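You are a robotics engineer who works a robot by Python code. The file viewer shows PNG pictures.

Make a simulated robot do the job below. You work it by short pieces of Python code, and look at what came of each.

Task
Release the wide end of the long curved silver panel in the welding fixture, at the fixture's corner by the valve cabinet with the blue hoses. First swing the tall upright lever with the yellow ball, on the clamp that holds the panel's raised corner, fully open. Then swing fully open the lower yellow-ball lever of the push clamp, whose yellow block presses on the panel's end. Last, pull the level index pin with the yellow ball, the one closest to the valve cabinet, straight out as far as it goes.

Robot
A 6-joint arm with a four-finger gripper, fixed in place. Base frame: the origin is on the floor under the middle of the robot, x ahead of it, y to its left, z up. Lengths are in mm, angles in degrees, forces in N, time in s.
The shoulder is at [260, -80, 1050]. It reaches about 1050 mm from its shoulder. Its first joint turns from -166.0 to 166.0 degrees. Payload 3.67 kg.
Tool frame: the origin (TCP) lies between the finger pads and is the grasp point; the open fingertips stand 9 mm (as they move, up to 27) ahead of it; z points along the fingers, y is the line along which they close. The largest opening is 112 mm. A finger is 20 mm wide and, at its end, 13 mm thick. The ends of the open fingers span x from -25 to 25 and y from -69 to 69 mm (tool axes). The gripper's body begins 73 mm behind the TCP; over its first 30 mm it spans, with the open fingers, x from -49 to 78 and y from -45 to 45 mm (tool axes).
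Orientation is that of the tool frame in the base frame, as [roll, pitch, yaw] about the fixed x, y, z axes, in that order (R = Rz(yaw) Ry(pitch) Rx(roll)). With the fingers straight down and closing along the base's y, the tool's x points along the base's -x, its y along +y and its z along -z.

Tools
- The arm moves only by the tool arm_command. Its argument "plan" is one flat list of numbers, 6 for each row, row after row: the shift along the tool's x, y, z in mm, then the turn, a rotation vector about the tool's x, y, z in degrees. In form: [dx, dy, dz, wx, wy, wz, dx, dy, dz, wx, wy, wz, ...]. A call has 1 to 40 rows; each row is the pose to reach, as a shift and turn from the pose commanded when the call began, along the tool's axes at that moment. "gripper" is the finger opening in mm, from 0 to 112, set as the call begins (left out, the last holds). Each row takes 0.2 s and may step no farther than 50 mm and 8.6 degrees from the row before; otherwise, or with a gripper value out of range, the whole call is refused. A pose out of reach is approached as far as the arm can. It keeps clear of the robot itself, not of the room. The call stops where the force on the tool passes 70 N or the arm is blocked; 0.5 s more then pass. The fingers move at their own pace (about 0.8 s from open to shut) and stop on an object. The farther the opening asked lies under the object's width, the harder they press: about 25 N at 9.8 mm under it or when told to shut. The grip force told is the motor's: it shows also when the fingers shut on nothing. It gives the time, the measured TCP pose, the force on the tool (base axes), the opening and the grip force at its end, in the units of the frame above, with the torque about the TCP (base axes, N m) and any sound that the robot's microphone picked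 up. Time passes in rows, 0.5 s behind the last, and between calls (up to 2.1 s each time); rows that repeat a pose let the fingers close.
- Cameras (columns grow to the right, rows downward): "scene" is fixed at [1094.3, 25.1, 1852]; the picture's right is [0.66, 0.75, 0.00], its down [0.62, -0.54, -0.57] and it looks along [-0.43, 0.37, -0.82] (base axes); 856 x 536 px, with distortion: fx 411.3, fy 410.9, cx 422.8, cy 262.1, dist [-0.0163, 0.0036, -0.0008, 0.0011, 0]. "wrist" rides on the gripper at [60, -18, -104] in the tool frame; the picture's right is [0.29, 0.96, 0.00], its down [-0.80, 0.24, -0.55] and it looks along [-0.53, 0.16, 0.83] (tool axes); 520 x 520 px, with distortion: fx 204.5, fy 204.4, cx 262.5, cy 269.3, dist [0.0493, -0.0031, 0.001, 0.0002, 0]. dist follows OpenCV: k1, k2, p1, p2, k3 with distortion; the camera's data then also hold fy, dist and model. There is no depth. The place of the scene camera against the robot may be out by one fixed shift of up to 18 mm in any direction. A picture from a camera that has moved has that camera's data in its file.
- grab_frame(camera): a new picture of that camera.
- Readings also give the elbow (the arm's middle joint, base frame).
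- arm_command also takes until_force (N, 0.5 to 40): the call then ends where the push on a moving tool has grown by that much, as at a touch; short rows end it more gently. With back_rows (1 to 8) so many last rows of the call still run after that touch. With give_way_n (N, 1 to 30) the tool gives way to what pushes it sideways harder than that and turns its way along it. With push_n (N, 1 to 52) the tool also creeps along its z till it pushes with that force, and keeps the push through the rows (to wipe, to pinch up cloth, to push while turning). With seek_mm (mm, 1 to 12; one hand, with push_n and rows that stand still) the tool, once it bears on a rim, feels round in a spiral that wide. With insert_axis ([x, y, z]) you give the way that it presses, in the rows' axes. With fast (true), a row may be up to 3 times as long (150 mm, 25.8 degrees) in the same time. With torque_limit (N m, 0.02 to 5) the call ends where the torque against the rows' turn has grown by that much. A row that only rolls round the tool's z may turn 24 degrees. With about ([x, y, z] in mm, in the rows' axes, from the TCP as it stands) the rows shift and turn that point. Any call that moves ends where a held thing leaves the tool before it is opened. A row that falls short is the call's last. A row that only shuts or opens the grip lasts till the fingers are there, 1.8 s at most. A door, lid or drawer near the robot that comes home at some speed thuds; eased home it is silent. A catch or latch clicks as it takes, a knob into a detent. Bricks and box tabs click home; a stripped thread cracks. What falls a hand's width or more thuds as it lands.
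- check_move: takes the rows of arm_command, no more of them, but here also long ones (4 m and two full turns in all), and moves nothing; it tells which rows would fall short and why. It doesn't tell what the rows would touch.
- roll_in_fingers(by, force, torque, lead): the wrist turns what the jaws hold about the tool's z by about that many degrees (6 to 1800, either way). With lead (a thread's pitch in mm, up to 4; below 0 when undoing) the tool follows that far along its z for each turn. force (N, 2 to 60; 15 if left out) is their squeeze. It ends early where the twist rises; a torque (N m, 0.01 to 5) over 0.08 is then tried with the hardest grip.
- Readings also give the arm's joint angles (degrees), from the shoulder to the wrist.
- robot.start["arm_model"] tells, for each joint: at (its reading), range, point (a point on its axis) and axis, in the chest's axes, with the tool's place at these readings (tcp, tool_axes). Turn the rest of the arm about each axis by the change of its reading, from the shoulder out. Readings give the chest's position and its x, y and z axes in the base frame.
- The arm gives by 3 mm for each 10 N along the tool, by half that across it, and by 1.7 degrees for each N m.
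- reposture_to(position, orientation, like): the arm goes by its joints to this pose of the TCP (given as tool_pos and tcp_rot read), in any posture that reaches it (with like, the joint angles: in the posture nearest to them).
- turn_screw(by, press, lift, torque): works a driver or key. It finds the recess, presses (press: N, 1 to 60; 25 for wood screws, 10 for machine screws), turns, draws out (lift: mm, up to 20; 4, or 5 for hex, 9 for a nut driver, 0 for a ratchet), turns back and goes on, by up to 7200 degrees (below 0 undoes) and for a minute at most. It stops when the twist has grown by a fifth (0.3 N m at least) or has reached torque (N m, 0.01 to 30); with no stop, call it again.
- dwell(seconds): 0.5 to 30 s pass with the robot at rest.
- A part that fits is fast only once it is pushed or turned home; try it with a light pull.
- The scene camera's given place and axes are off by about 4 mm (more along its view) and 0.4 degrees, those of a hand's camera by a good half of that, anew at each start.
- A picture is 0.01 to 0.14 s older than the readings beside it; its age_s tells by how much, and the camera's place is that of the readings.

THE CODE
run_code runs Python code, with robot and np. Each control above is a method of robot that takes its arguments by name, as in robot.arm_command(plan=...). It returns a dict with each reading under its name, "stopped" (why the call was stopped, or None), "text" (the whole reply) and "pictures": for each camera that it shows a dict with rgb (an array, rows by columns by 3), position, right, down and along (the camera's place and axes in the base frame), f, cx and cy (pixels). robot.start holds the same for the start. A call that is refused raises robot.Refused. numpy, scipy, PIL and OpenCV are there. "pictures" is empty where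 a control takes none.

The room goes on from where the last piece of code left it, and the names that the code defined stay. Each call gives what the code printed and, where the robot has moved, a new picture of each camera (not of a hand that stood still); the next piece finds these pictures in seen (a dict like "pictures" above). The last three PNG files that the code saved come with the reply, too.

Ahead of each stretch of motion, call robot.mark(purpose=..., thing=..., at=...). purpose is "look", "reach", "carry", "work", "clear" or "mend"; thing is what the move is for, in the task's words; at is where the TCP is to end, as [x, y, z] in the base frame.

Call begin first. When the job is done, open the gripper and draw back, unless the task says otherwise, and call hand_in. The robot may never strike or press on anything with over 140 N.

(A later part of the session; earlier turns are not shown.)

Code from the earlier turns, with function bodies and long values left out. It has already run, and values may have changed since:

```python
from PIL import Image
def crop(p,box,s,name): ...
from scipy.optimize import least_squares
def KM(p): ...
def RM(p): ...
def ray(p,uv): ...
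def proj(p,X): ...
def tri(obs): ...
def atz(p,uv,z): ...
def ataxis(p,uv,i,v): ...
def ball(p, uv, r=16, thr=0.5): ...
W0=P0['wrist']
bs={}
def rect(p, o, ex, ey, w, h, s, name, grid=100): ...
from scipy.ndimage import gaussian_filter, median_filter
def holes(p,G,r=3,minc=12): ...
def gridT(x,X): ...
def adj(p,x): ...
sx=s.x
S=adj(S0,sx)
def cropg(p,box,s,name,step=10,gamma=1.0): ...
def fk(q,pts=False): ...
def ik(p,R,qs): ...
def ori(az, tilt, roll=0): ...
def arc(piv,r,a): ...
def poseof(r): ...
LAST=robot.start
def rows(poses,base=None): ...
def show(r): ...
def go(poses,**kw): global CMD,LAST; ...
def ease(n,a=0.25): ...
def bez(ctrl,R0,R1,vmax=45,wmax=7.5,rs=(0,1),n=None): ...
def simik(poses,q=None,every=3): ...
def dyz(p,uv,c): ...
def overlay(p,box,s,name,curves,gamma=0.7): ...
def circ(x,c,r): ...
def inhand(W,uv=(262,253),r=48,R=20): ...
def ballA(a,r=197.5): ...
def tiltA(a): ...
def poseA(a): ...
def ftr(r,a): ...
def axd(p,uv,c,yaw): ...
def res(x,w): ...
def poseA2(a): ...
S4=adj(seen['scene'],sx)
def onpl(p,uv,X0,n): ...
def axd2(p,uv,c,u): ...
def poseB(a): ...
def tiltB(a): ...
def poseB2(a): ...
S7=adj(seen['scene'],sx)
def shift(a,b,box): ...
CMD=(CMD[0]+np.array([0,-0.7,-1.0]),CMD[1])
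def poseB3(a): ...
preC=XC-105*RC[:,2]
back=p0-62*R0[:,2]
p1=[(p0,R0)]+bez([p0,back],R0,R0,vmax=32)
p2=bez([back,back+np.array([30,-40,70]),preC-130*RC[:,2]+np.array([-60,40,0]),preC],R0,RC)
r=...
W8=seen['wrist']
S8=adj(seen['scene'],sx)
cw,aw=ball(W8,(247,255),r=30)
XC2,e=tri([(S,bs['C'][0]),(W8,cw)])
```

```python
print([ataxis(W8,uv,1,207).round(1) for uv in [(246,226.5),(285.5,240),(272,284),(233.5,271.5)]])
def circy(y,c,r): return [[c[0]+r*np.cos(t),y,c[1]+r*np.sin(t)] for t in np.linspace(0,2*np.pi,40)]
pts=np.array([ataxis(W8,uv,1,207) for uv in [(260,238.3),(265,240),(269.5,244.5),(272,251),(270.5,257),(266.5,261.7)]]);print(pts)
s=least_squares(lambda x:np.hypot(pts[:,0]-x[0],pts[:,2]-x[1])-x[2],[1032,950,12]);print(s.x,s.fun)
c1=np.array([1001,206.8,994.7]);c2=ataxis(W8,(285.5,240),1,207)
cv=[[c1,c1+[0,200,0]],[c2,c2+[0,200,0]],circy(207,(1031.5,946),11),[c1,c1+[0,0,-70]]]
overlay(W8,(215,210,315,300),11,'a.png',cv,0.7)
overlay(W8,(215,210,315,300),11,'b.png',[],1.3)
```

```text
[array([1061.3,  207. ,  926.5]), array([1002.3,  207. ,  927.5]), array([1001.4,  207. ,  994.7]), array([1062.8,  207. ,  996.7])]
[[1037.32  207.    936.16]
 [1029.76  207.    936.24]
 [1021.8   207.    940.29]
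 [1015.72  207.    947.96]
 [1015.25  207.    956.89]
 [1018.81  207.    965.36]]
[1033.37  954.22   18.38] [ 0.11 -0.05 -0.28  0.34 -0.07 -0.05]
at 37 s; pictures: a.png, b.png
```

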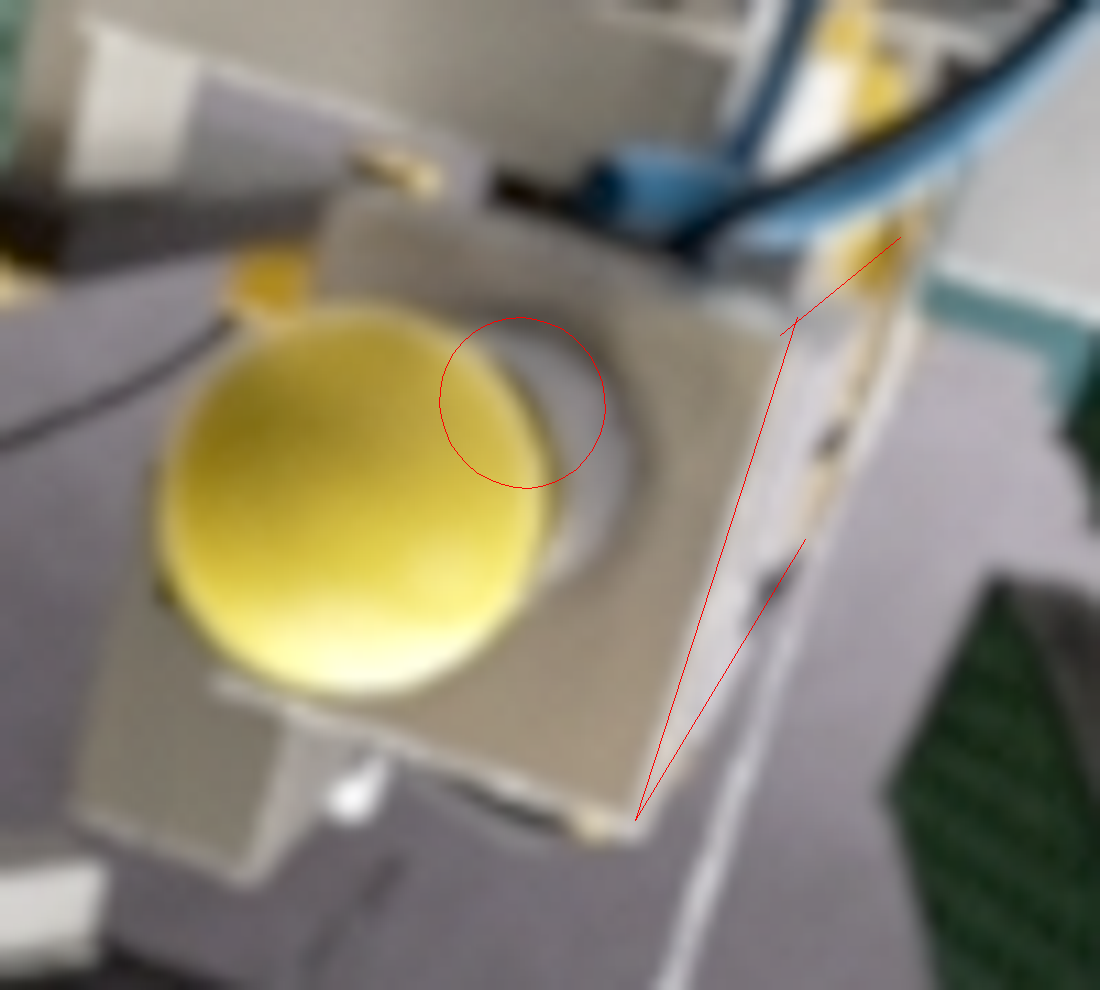

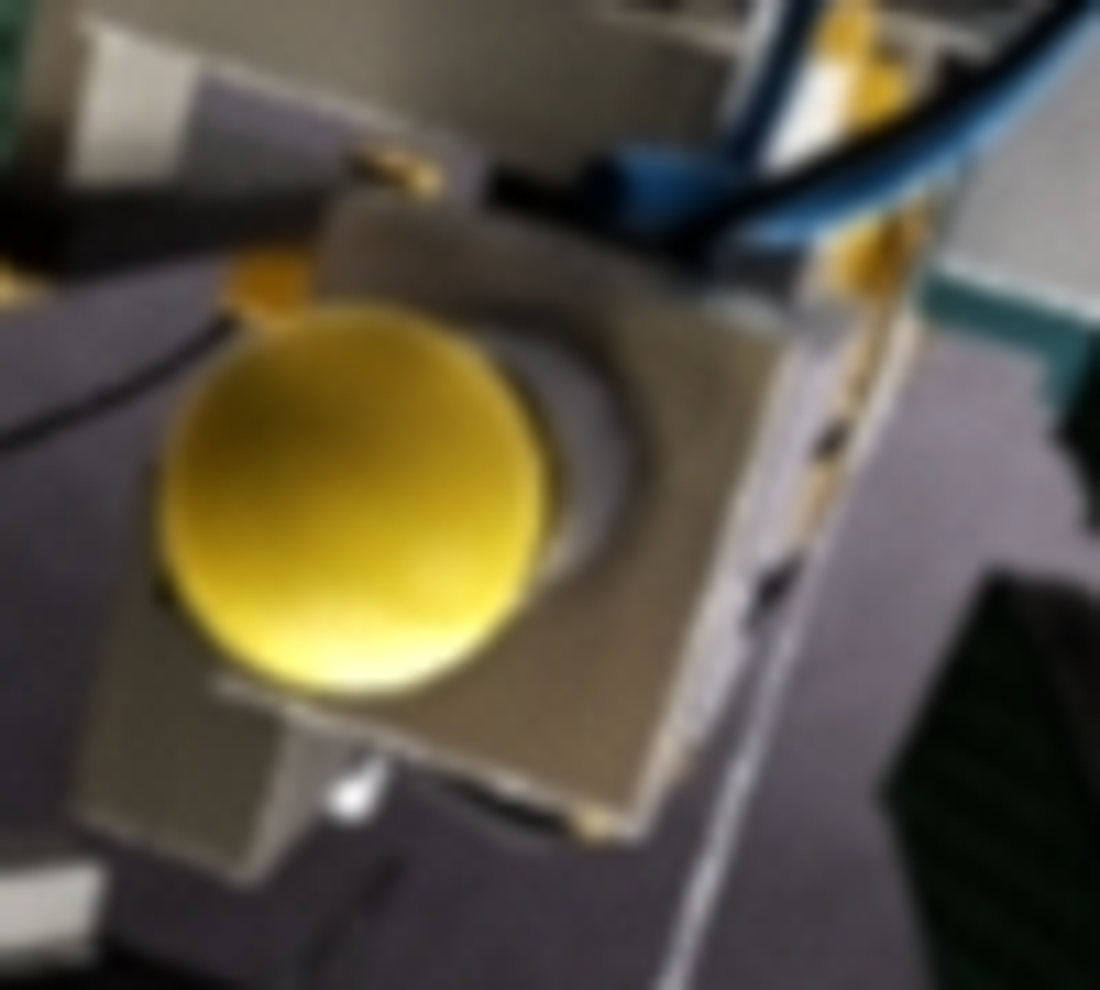

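```python
cv=[circy(y,(1031.5,946.3),15) for y in (163,207)]
overlay(W8,(215,210,315,300),11,'a.png',cv,0.9)
cv+=[circy(y,(1031.5,946.3),10) for y in (430,473)]
overlay(S8,(420,345,570,495),7,'b.png',cv,0.9)
```

```text
at 37 s; pictures: a.png, b.png
```

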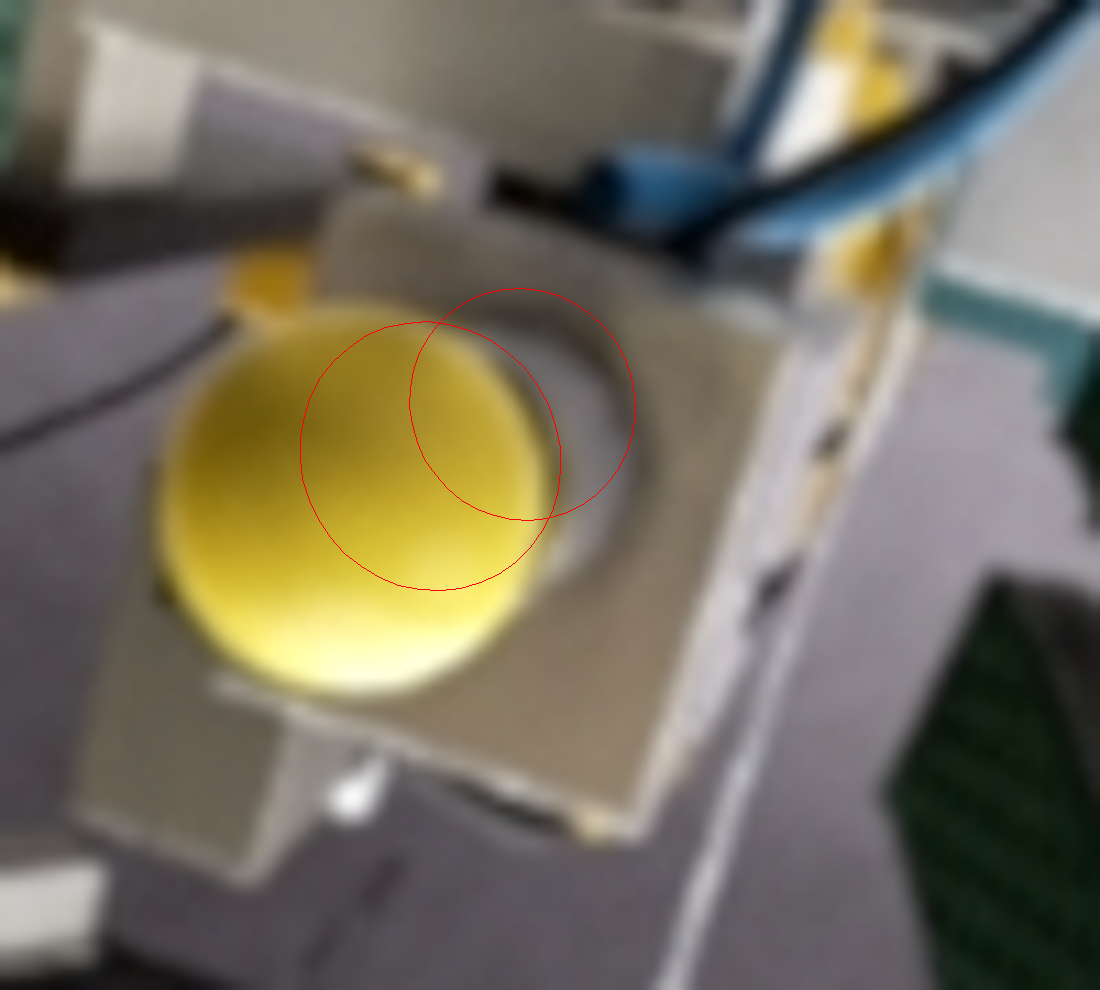

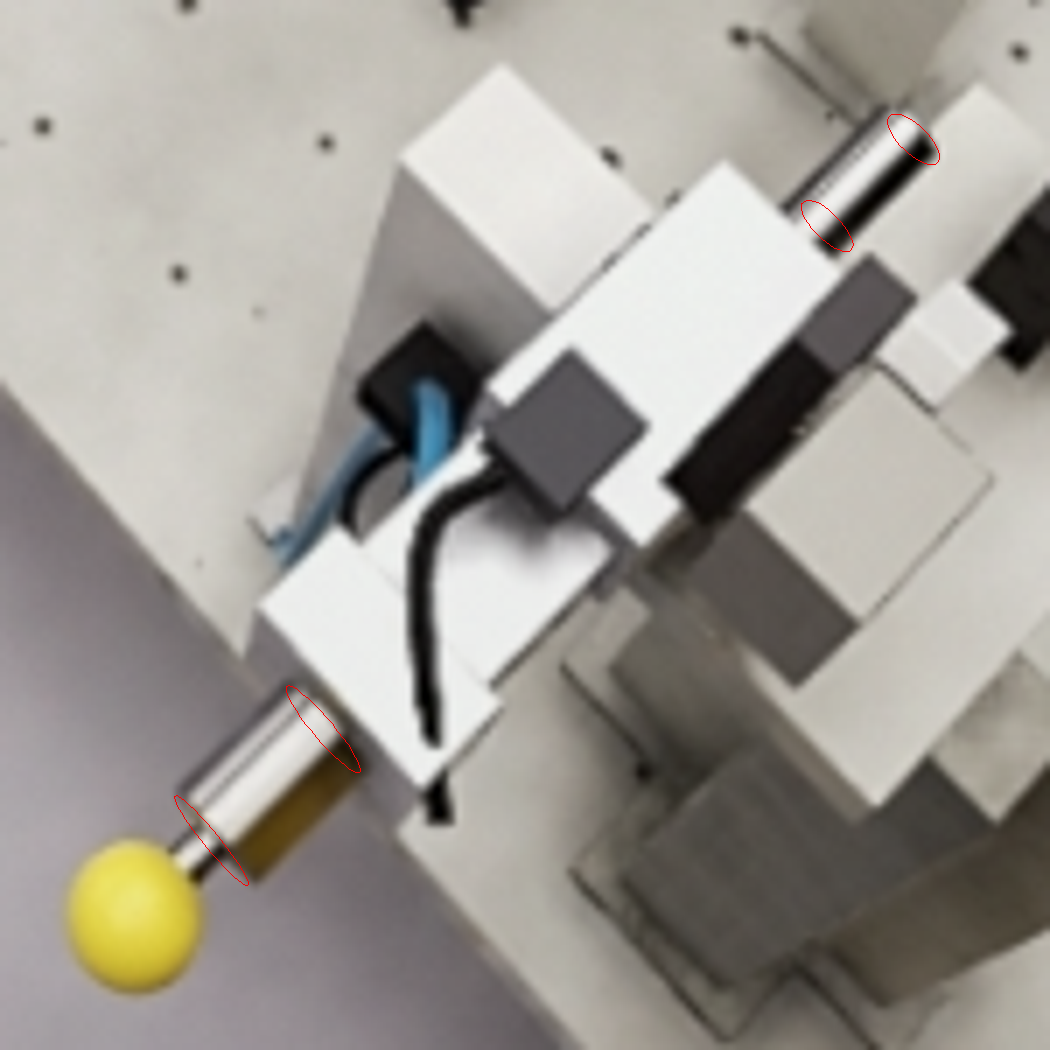

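```python
RC2=ori(82,10);XC3=np.array([1031.3,135.0,946.3]);tgt=XC3-2.5*RC2[:,2]
err=np.array(LAST['tool_pos'])-CMD[0];print(err)
tgt_c=tgt-np.array([-1.0,-1.0,0.5])
path=bez([CMD[0],tgt_c-60*RC2[:,2],tgt_c],CMD[1],RC2,vmax=24,rs=(0,0.75))
simik(path,every=2)
robot.mark(purpose='reach',thing='level index pin with the yellow ball',at=[float(v) for v in tgt])
r=go(path,gripper=60)
if not r['stopped'] and np.linalg.norm(r['contact_force'])<5:
    r=go([CMD],gripper=0)
```

```text
[-2.13 -2.68 -0.09]
0 [1001.   49.  927.] [   7.   60.    0.   64.   83.   74. -123.] 0.0 [ 645. -127. 1224.  934. -170.  986.]
2 [1019.   83.  946.] [   4.   65.    0.   54.   83.   79. -117.] 0.0 [ 658. -111. 1196.  974. -144.  993.]
4 [1031.  125.  948.] [   1.   68.    0.   46.   83.   80. -113.] 0.0 [ 668.  -89. 1170.  998. -106.  989.]
5 [1032.  134.  946.] [   1.   69.    0.   46.   84.   79. -113.] 0.0 [ 669.  -85. 1168. 1000.  -97.  987.]
{'stopped': None, 'time': 38.8, 'tool_pos': [1031.1, 130.4, 945.7], 'tcp_rot': [179.5, 79.8, -98.6], 'contact_force': [0.2, 0.2, 0.3], 'torque': [0.02, -0.01, -0.04], 'opening': 60.4, 'finger_force': 0.1, 'joint angles': [0.8, 67.7, 0.0, 47.0, 83.6, 79.2, -113.5]}
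["joints allow a turn about the tool's z of: [280.0, -50.0]"]
{'stopped': None, 'time': 40.5, 'tool_pos': [1029.4, 131.6, 946.5], 'tcp_rot': [179.4, 79.9, -98.6], 'contact_force': [-10.8, -0.7, 0.0], 'torque': [-0.02, -0.32, -0.26], 'opening': 36.7, 'finger_force': 24.3, 'joint angles': [0.9, 67.6, 0.0, 47.5, 83.7, 79.3, -113.9]}
['mean force: [-6.3, -0.26, 0.25]', "joints allow a turn about the tool's z of: [280.0, -50.0]"]
at 41 s; pictures: scene, wrist
```

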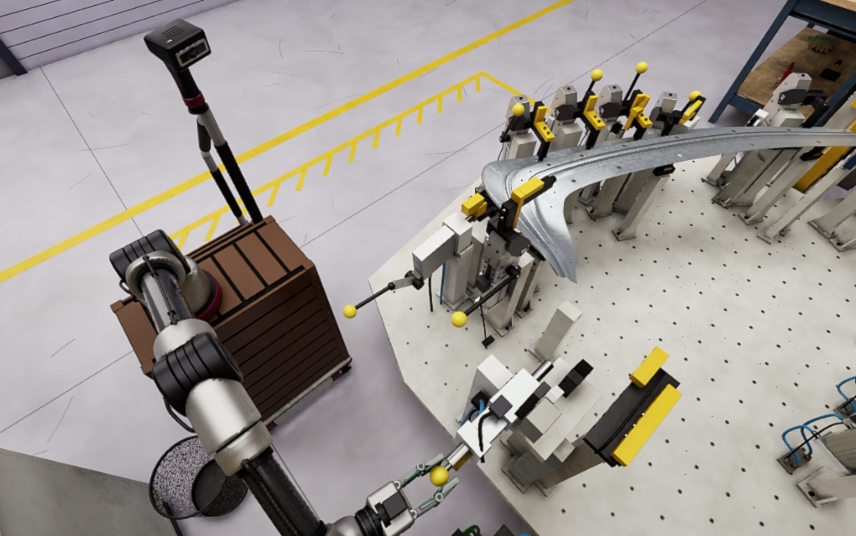

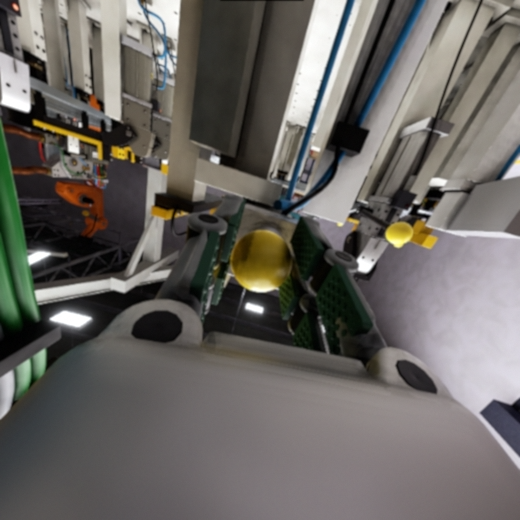

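```python
pc0=np.array(LAST['tool_pos']);print(inhand(seen['wrist'],(261,260),R=19))
p0,R0=CMD
path=[(p0+np.array([0,-5.0*i,0]),R0) for i in range(1,29)]
robot.mark(purpose='work',thing='level index pin with the yellow ball',at=[1029.,75.,946.])
try:
    r=go(path,until_force=24,give_way_n=5)
except robot.Refused as ex:
    print('refused',ex)
print(np.array(LAST['tool_pos'])-pc0)
```

```text
(array([1031.99,  135.91,  947.8 ]), array([-2.1 , -1.96,  4.33]))
{'stopped': "stopped in row 10: the force on the tool changed by as much as was asked; the commanded pose now lies on the row's line, as far along as the tool got", 'time': 43.0, 'tool_pos': [1028.5, 100.4, 945.8], 'tcp_rot': [179.6, 79.7, -99.0], 'contact_force': [0.8, 6.6, -0.3], 'torque': [-0.05, -0.21, -0.37], 'opening': 36.7, 'finger_force': 25.1, 'joint angles': [3.1, 67.3, 0.0, 48.0, 83.0, 80.7, -114.3]}
["joints allow a turn about the tool's z of: [280.0, -50.0]", 'heard: click', "stopped in row 10: the force on the tool changed by as much as was asked; the commanded pose now lies on the row's line, as far along as the tool got"]
[ -0.9 -31.2  -0.7]
at 43 s; pictures: scene, wrist
```

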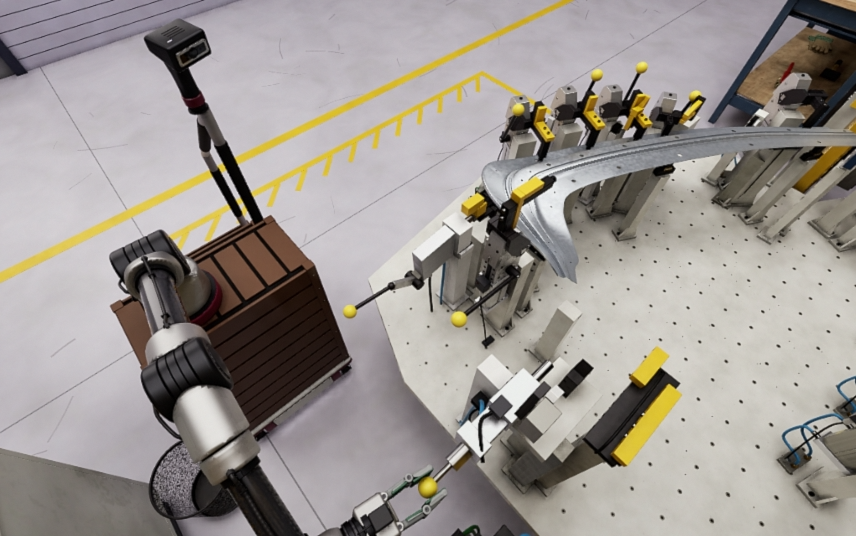

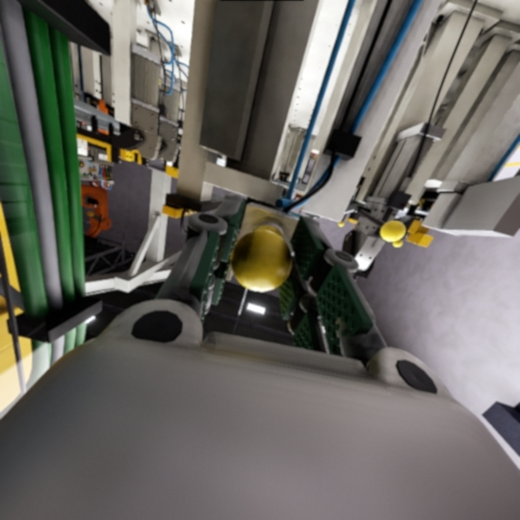

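```python
S9=adj(seen['scene'],sx)
c9,_=ball(S9,(427,487),r=16);print(c9,atz(S9,c9,946),atz(S,bs['C'][0],946))
print(inhand(seen['wrist'],(261,260),R=19))
cv=[circy(y,(1031.0,946.3),10) for y in (443,473)]
overlay(S9,(395,345,570,520),6.5,'a.png',cv,0.9)
```

```text
[427.37 486.67] [1031.44  104.53  946.  ] [1031.43  134.01  946.  ]
(array([1029.9 ,  108.93,  949.83]), array([-5.51, -0.11,  7.78]))
at 43 s; pictures: a.png
```

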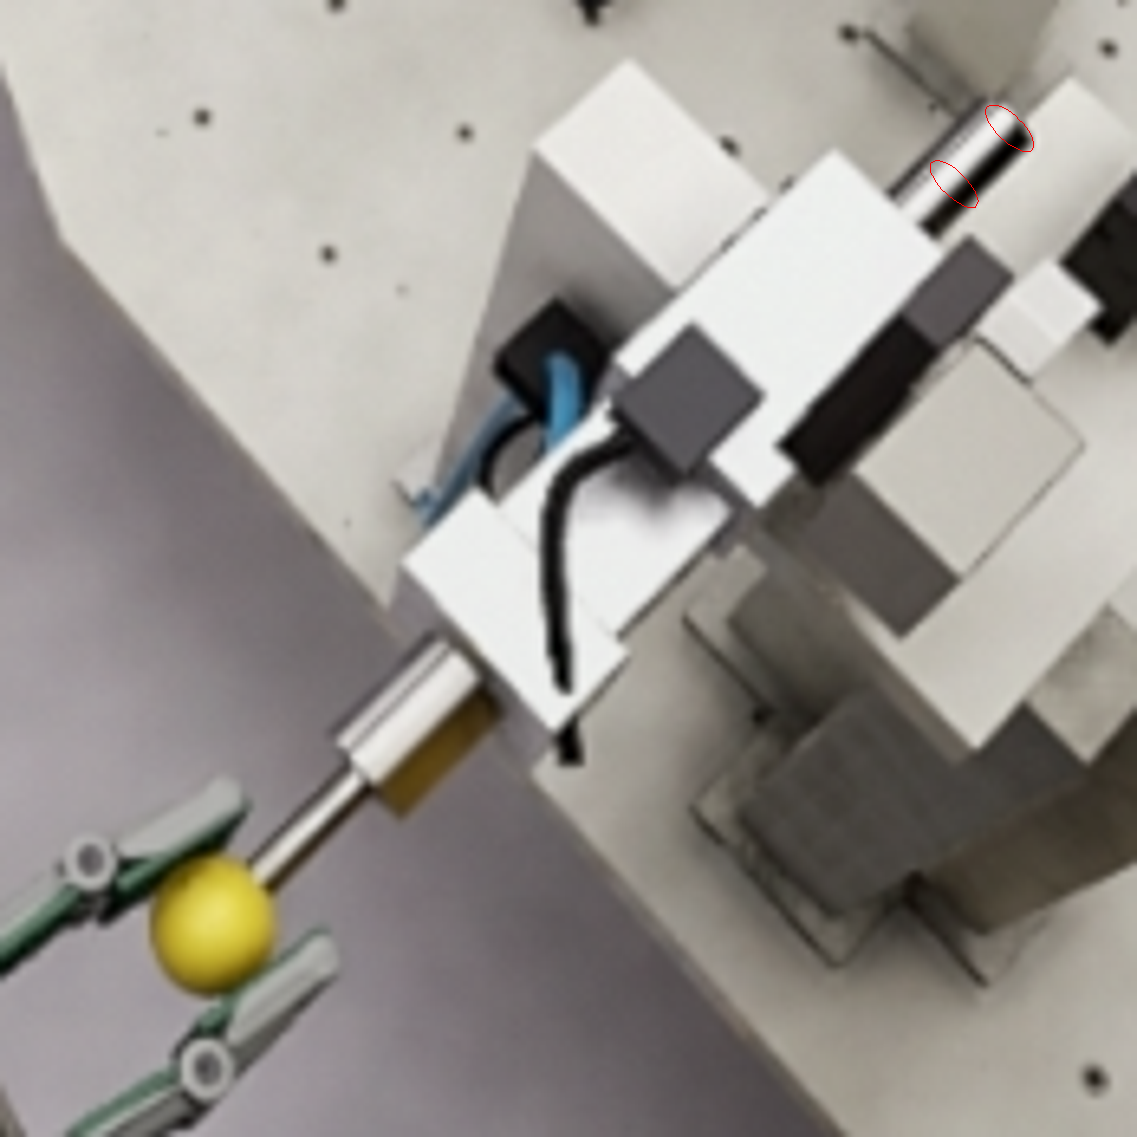

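```python
p0,R0=CMD
end=np.array([950,-5,1005.])
path=[(p0,R0)]+bez([p0,p0-90*R0[:,2],end],R0,ori(72,15),vmax=30)
simik(path,every=2)
robot.mark(purpose='clear',thing='level index pin with the yellow ball',at=[float(v) for v in end])
r=go(path,gripper=70)
```

```text
0 [1028.  100.  946.] [   3.   68.    0.   47.   83.   81. -114.] 0.0 [ 666. -102. 1173.  994. -130.  988.]
2 [1021.   68.  953.] [   6.   65.    0.   52.   82.   80. -116.] 0.0 [ 658. -119. 1195.  978. -160. 1000.]
4 [996.  22. 974.] [   9.   58.    0.   62.   81.   79. -119.] 0.0 [ 635. -141. 1241.  939. -201. 1027.]
6 [ 958.   -3. 1000.] [  12.   50.    0.   74.   81.   77. -122.] 0.0 [ 602. -150. 1293.  889. -221. 1060.]
7 [ 950.   -5. 1005.] [  12.   48.    0.   76.   81.   77. -123.] 0.0 [ 595. -151. 1303.  879. -222. 1066.]
{'stopped': None, 'time': 45.9, 'tool_pos': [951.3, -8.0, 1004.8], 'tcp_rot': [-179.7, 75.4, -107.6], 'contact_force': [-0.5, -1.0, 0.3], 'torque': [0.01, -0.02, 0.0], 'opening': 69.7, 'finger_force': 0.0, 'joint angles': [12.2, 47.9, 0.0, 77.0, 81.2, 76.9, -123.3]}
["joints allow a turn about the tool's z of: [290.0, -50.0]"]
at 46 s; pictures: scene, wrist
```

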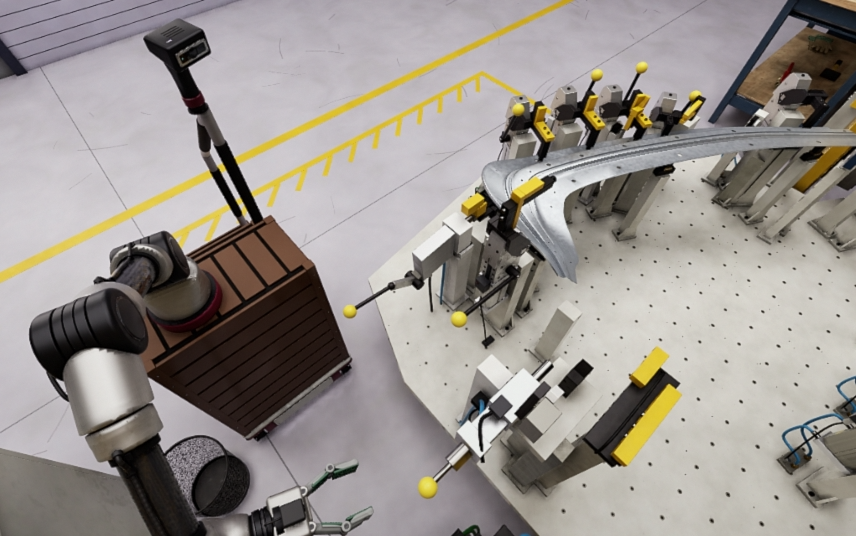

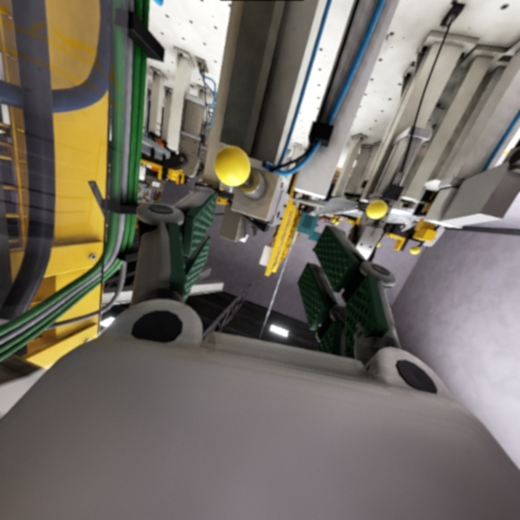

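```python
SF=adj(seen['scene'],sx)
print('A',ball(SF,(459,318),r=14)[0],'at stop',ball(S4,(459,318),r=14)[0])
print('B',ball(SF,(350,311),r=12)[0],'after release',ball(S8,(350,311),r=12)[0], 'block',shift(S7,SF,(452,185,495,222)))
cF=ball(SF,(427,487),r=16)[0];print('C',cF,atz(SF,cF,946),'held',c9)
d=np.abs(gaussian_filter(SF['rgb'].astype(float),(1,1,0))-gaussian_filter(S['rgb'].astype(float),(1,1,0))).max(2)
Image.fromarray(np.clip(d*4,0,255).astype(np.uint8)).resize((1284,804)).save('a.png')
crop(SF,(320,140,620,520),3.2,'b.png')
```

```text
A [458.46 318.47] at stop [458.13 317.92]
B [349.37 310.81] after release [349.32 310.8 ] block (array([474.95, 205.58]), array([474.96, 205.62]))
C [427.22 486.88] [1031.51  104.07  946.  ] held [427.37 486.67]
at 46 s; pictures: a.png, b.png
```

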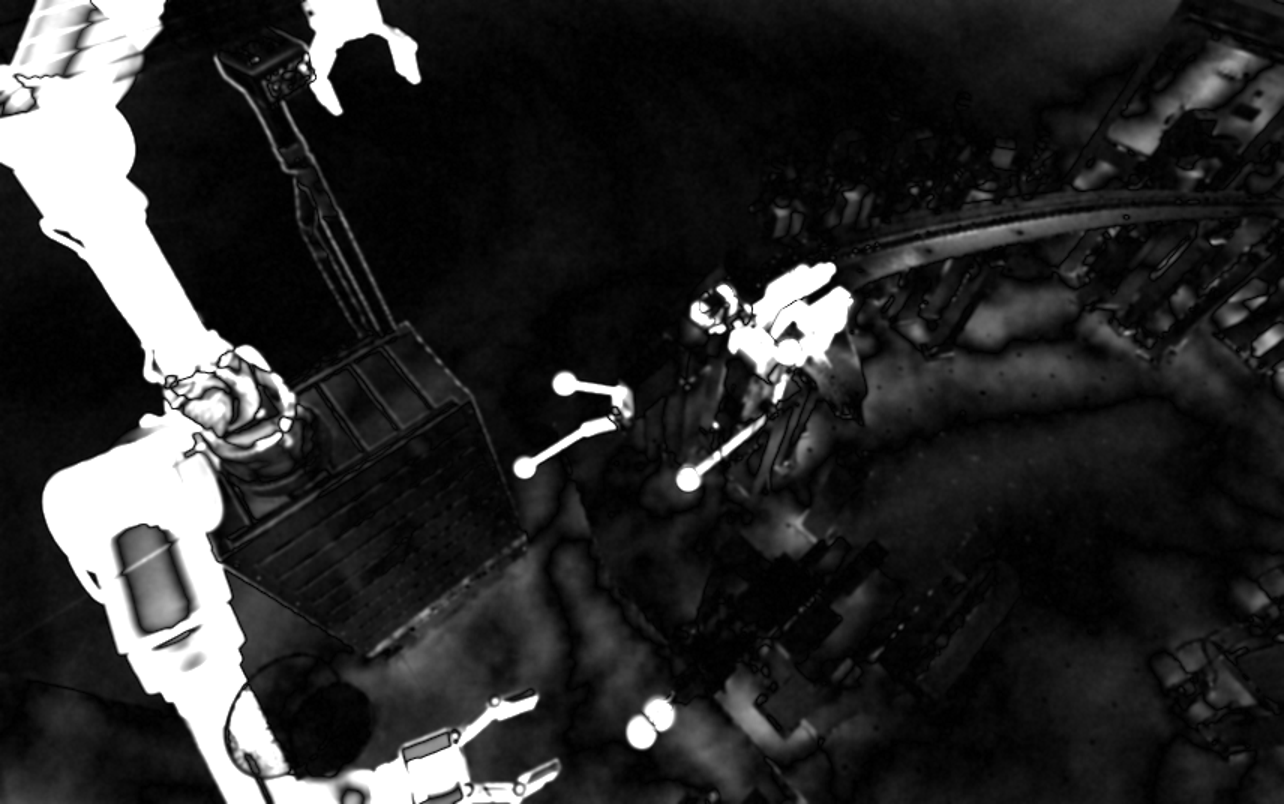

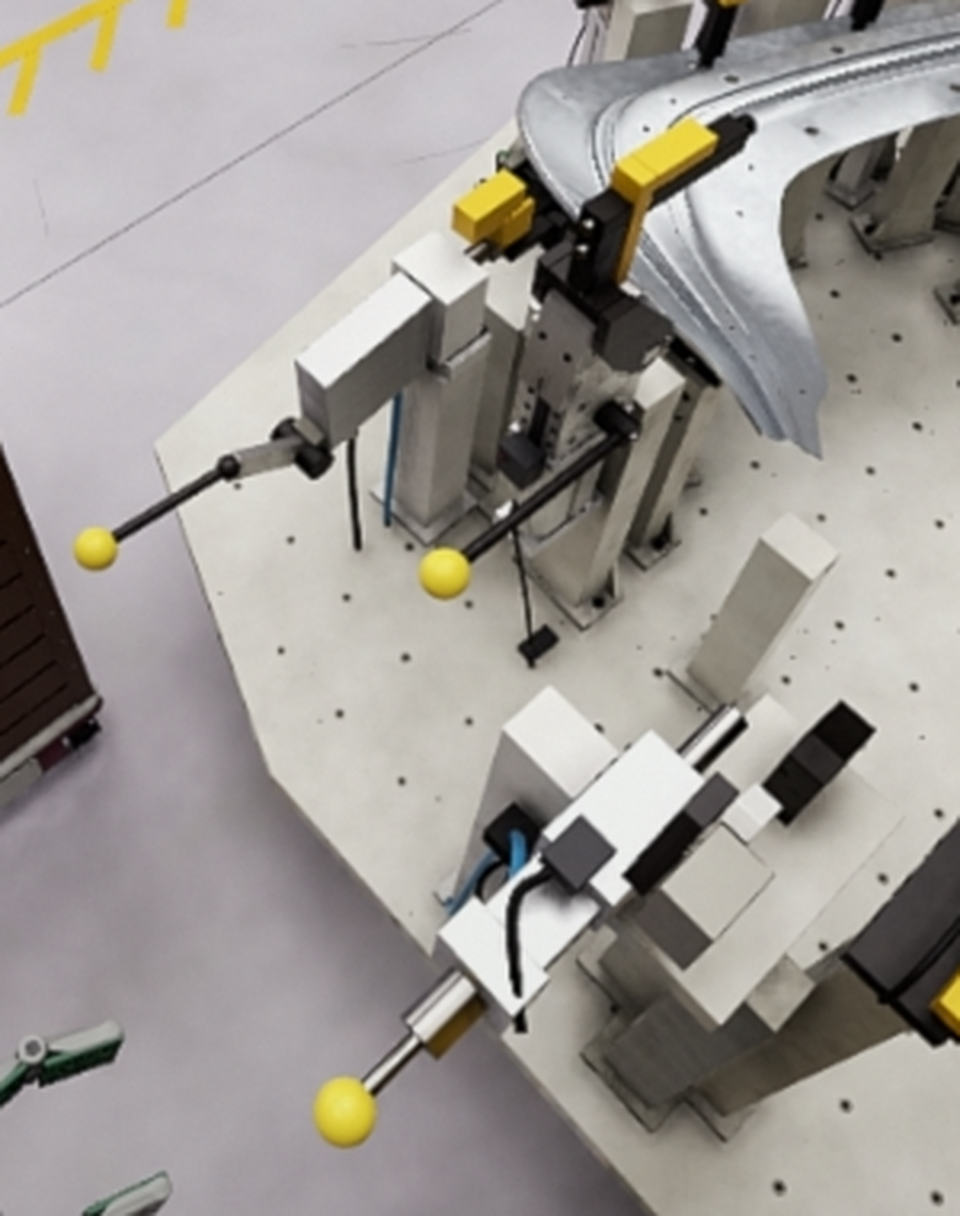

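Request:
hand_in()

```text
Handed in.
```

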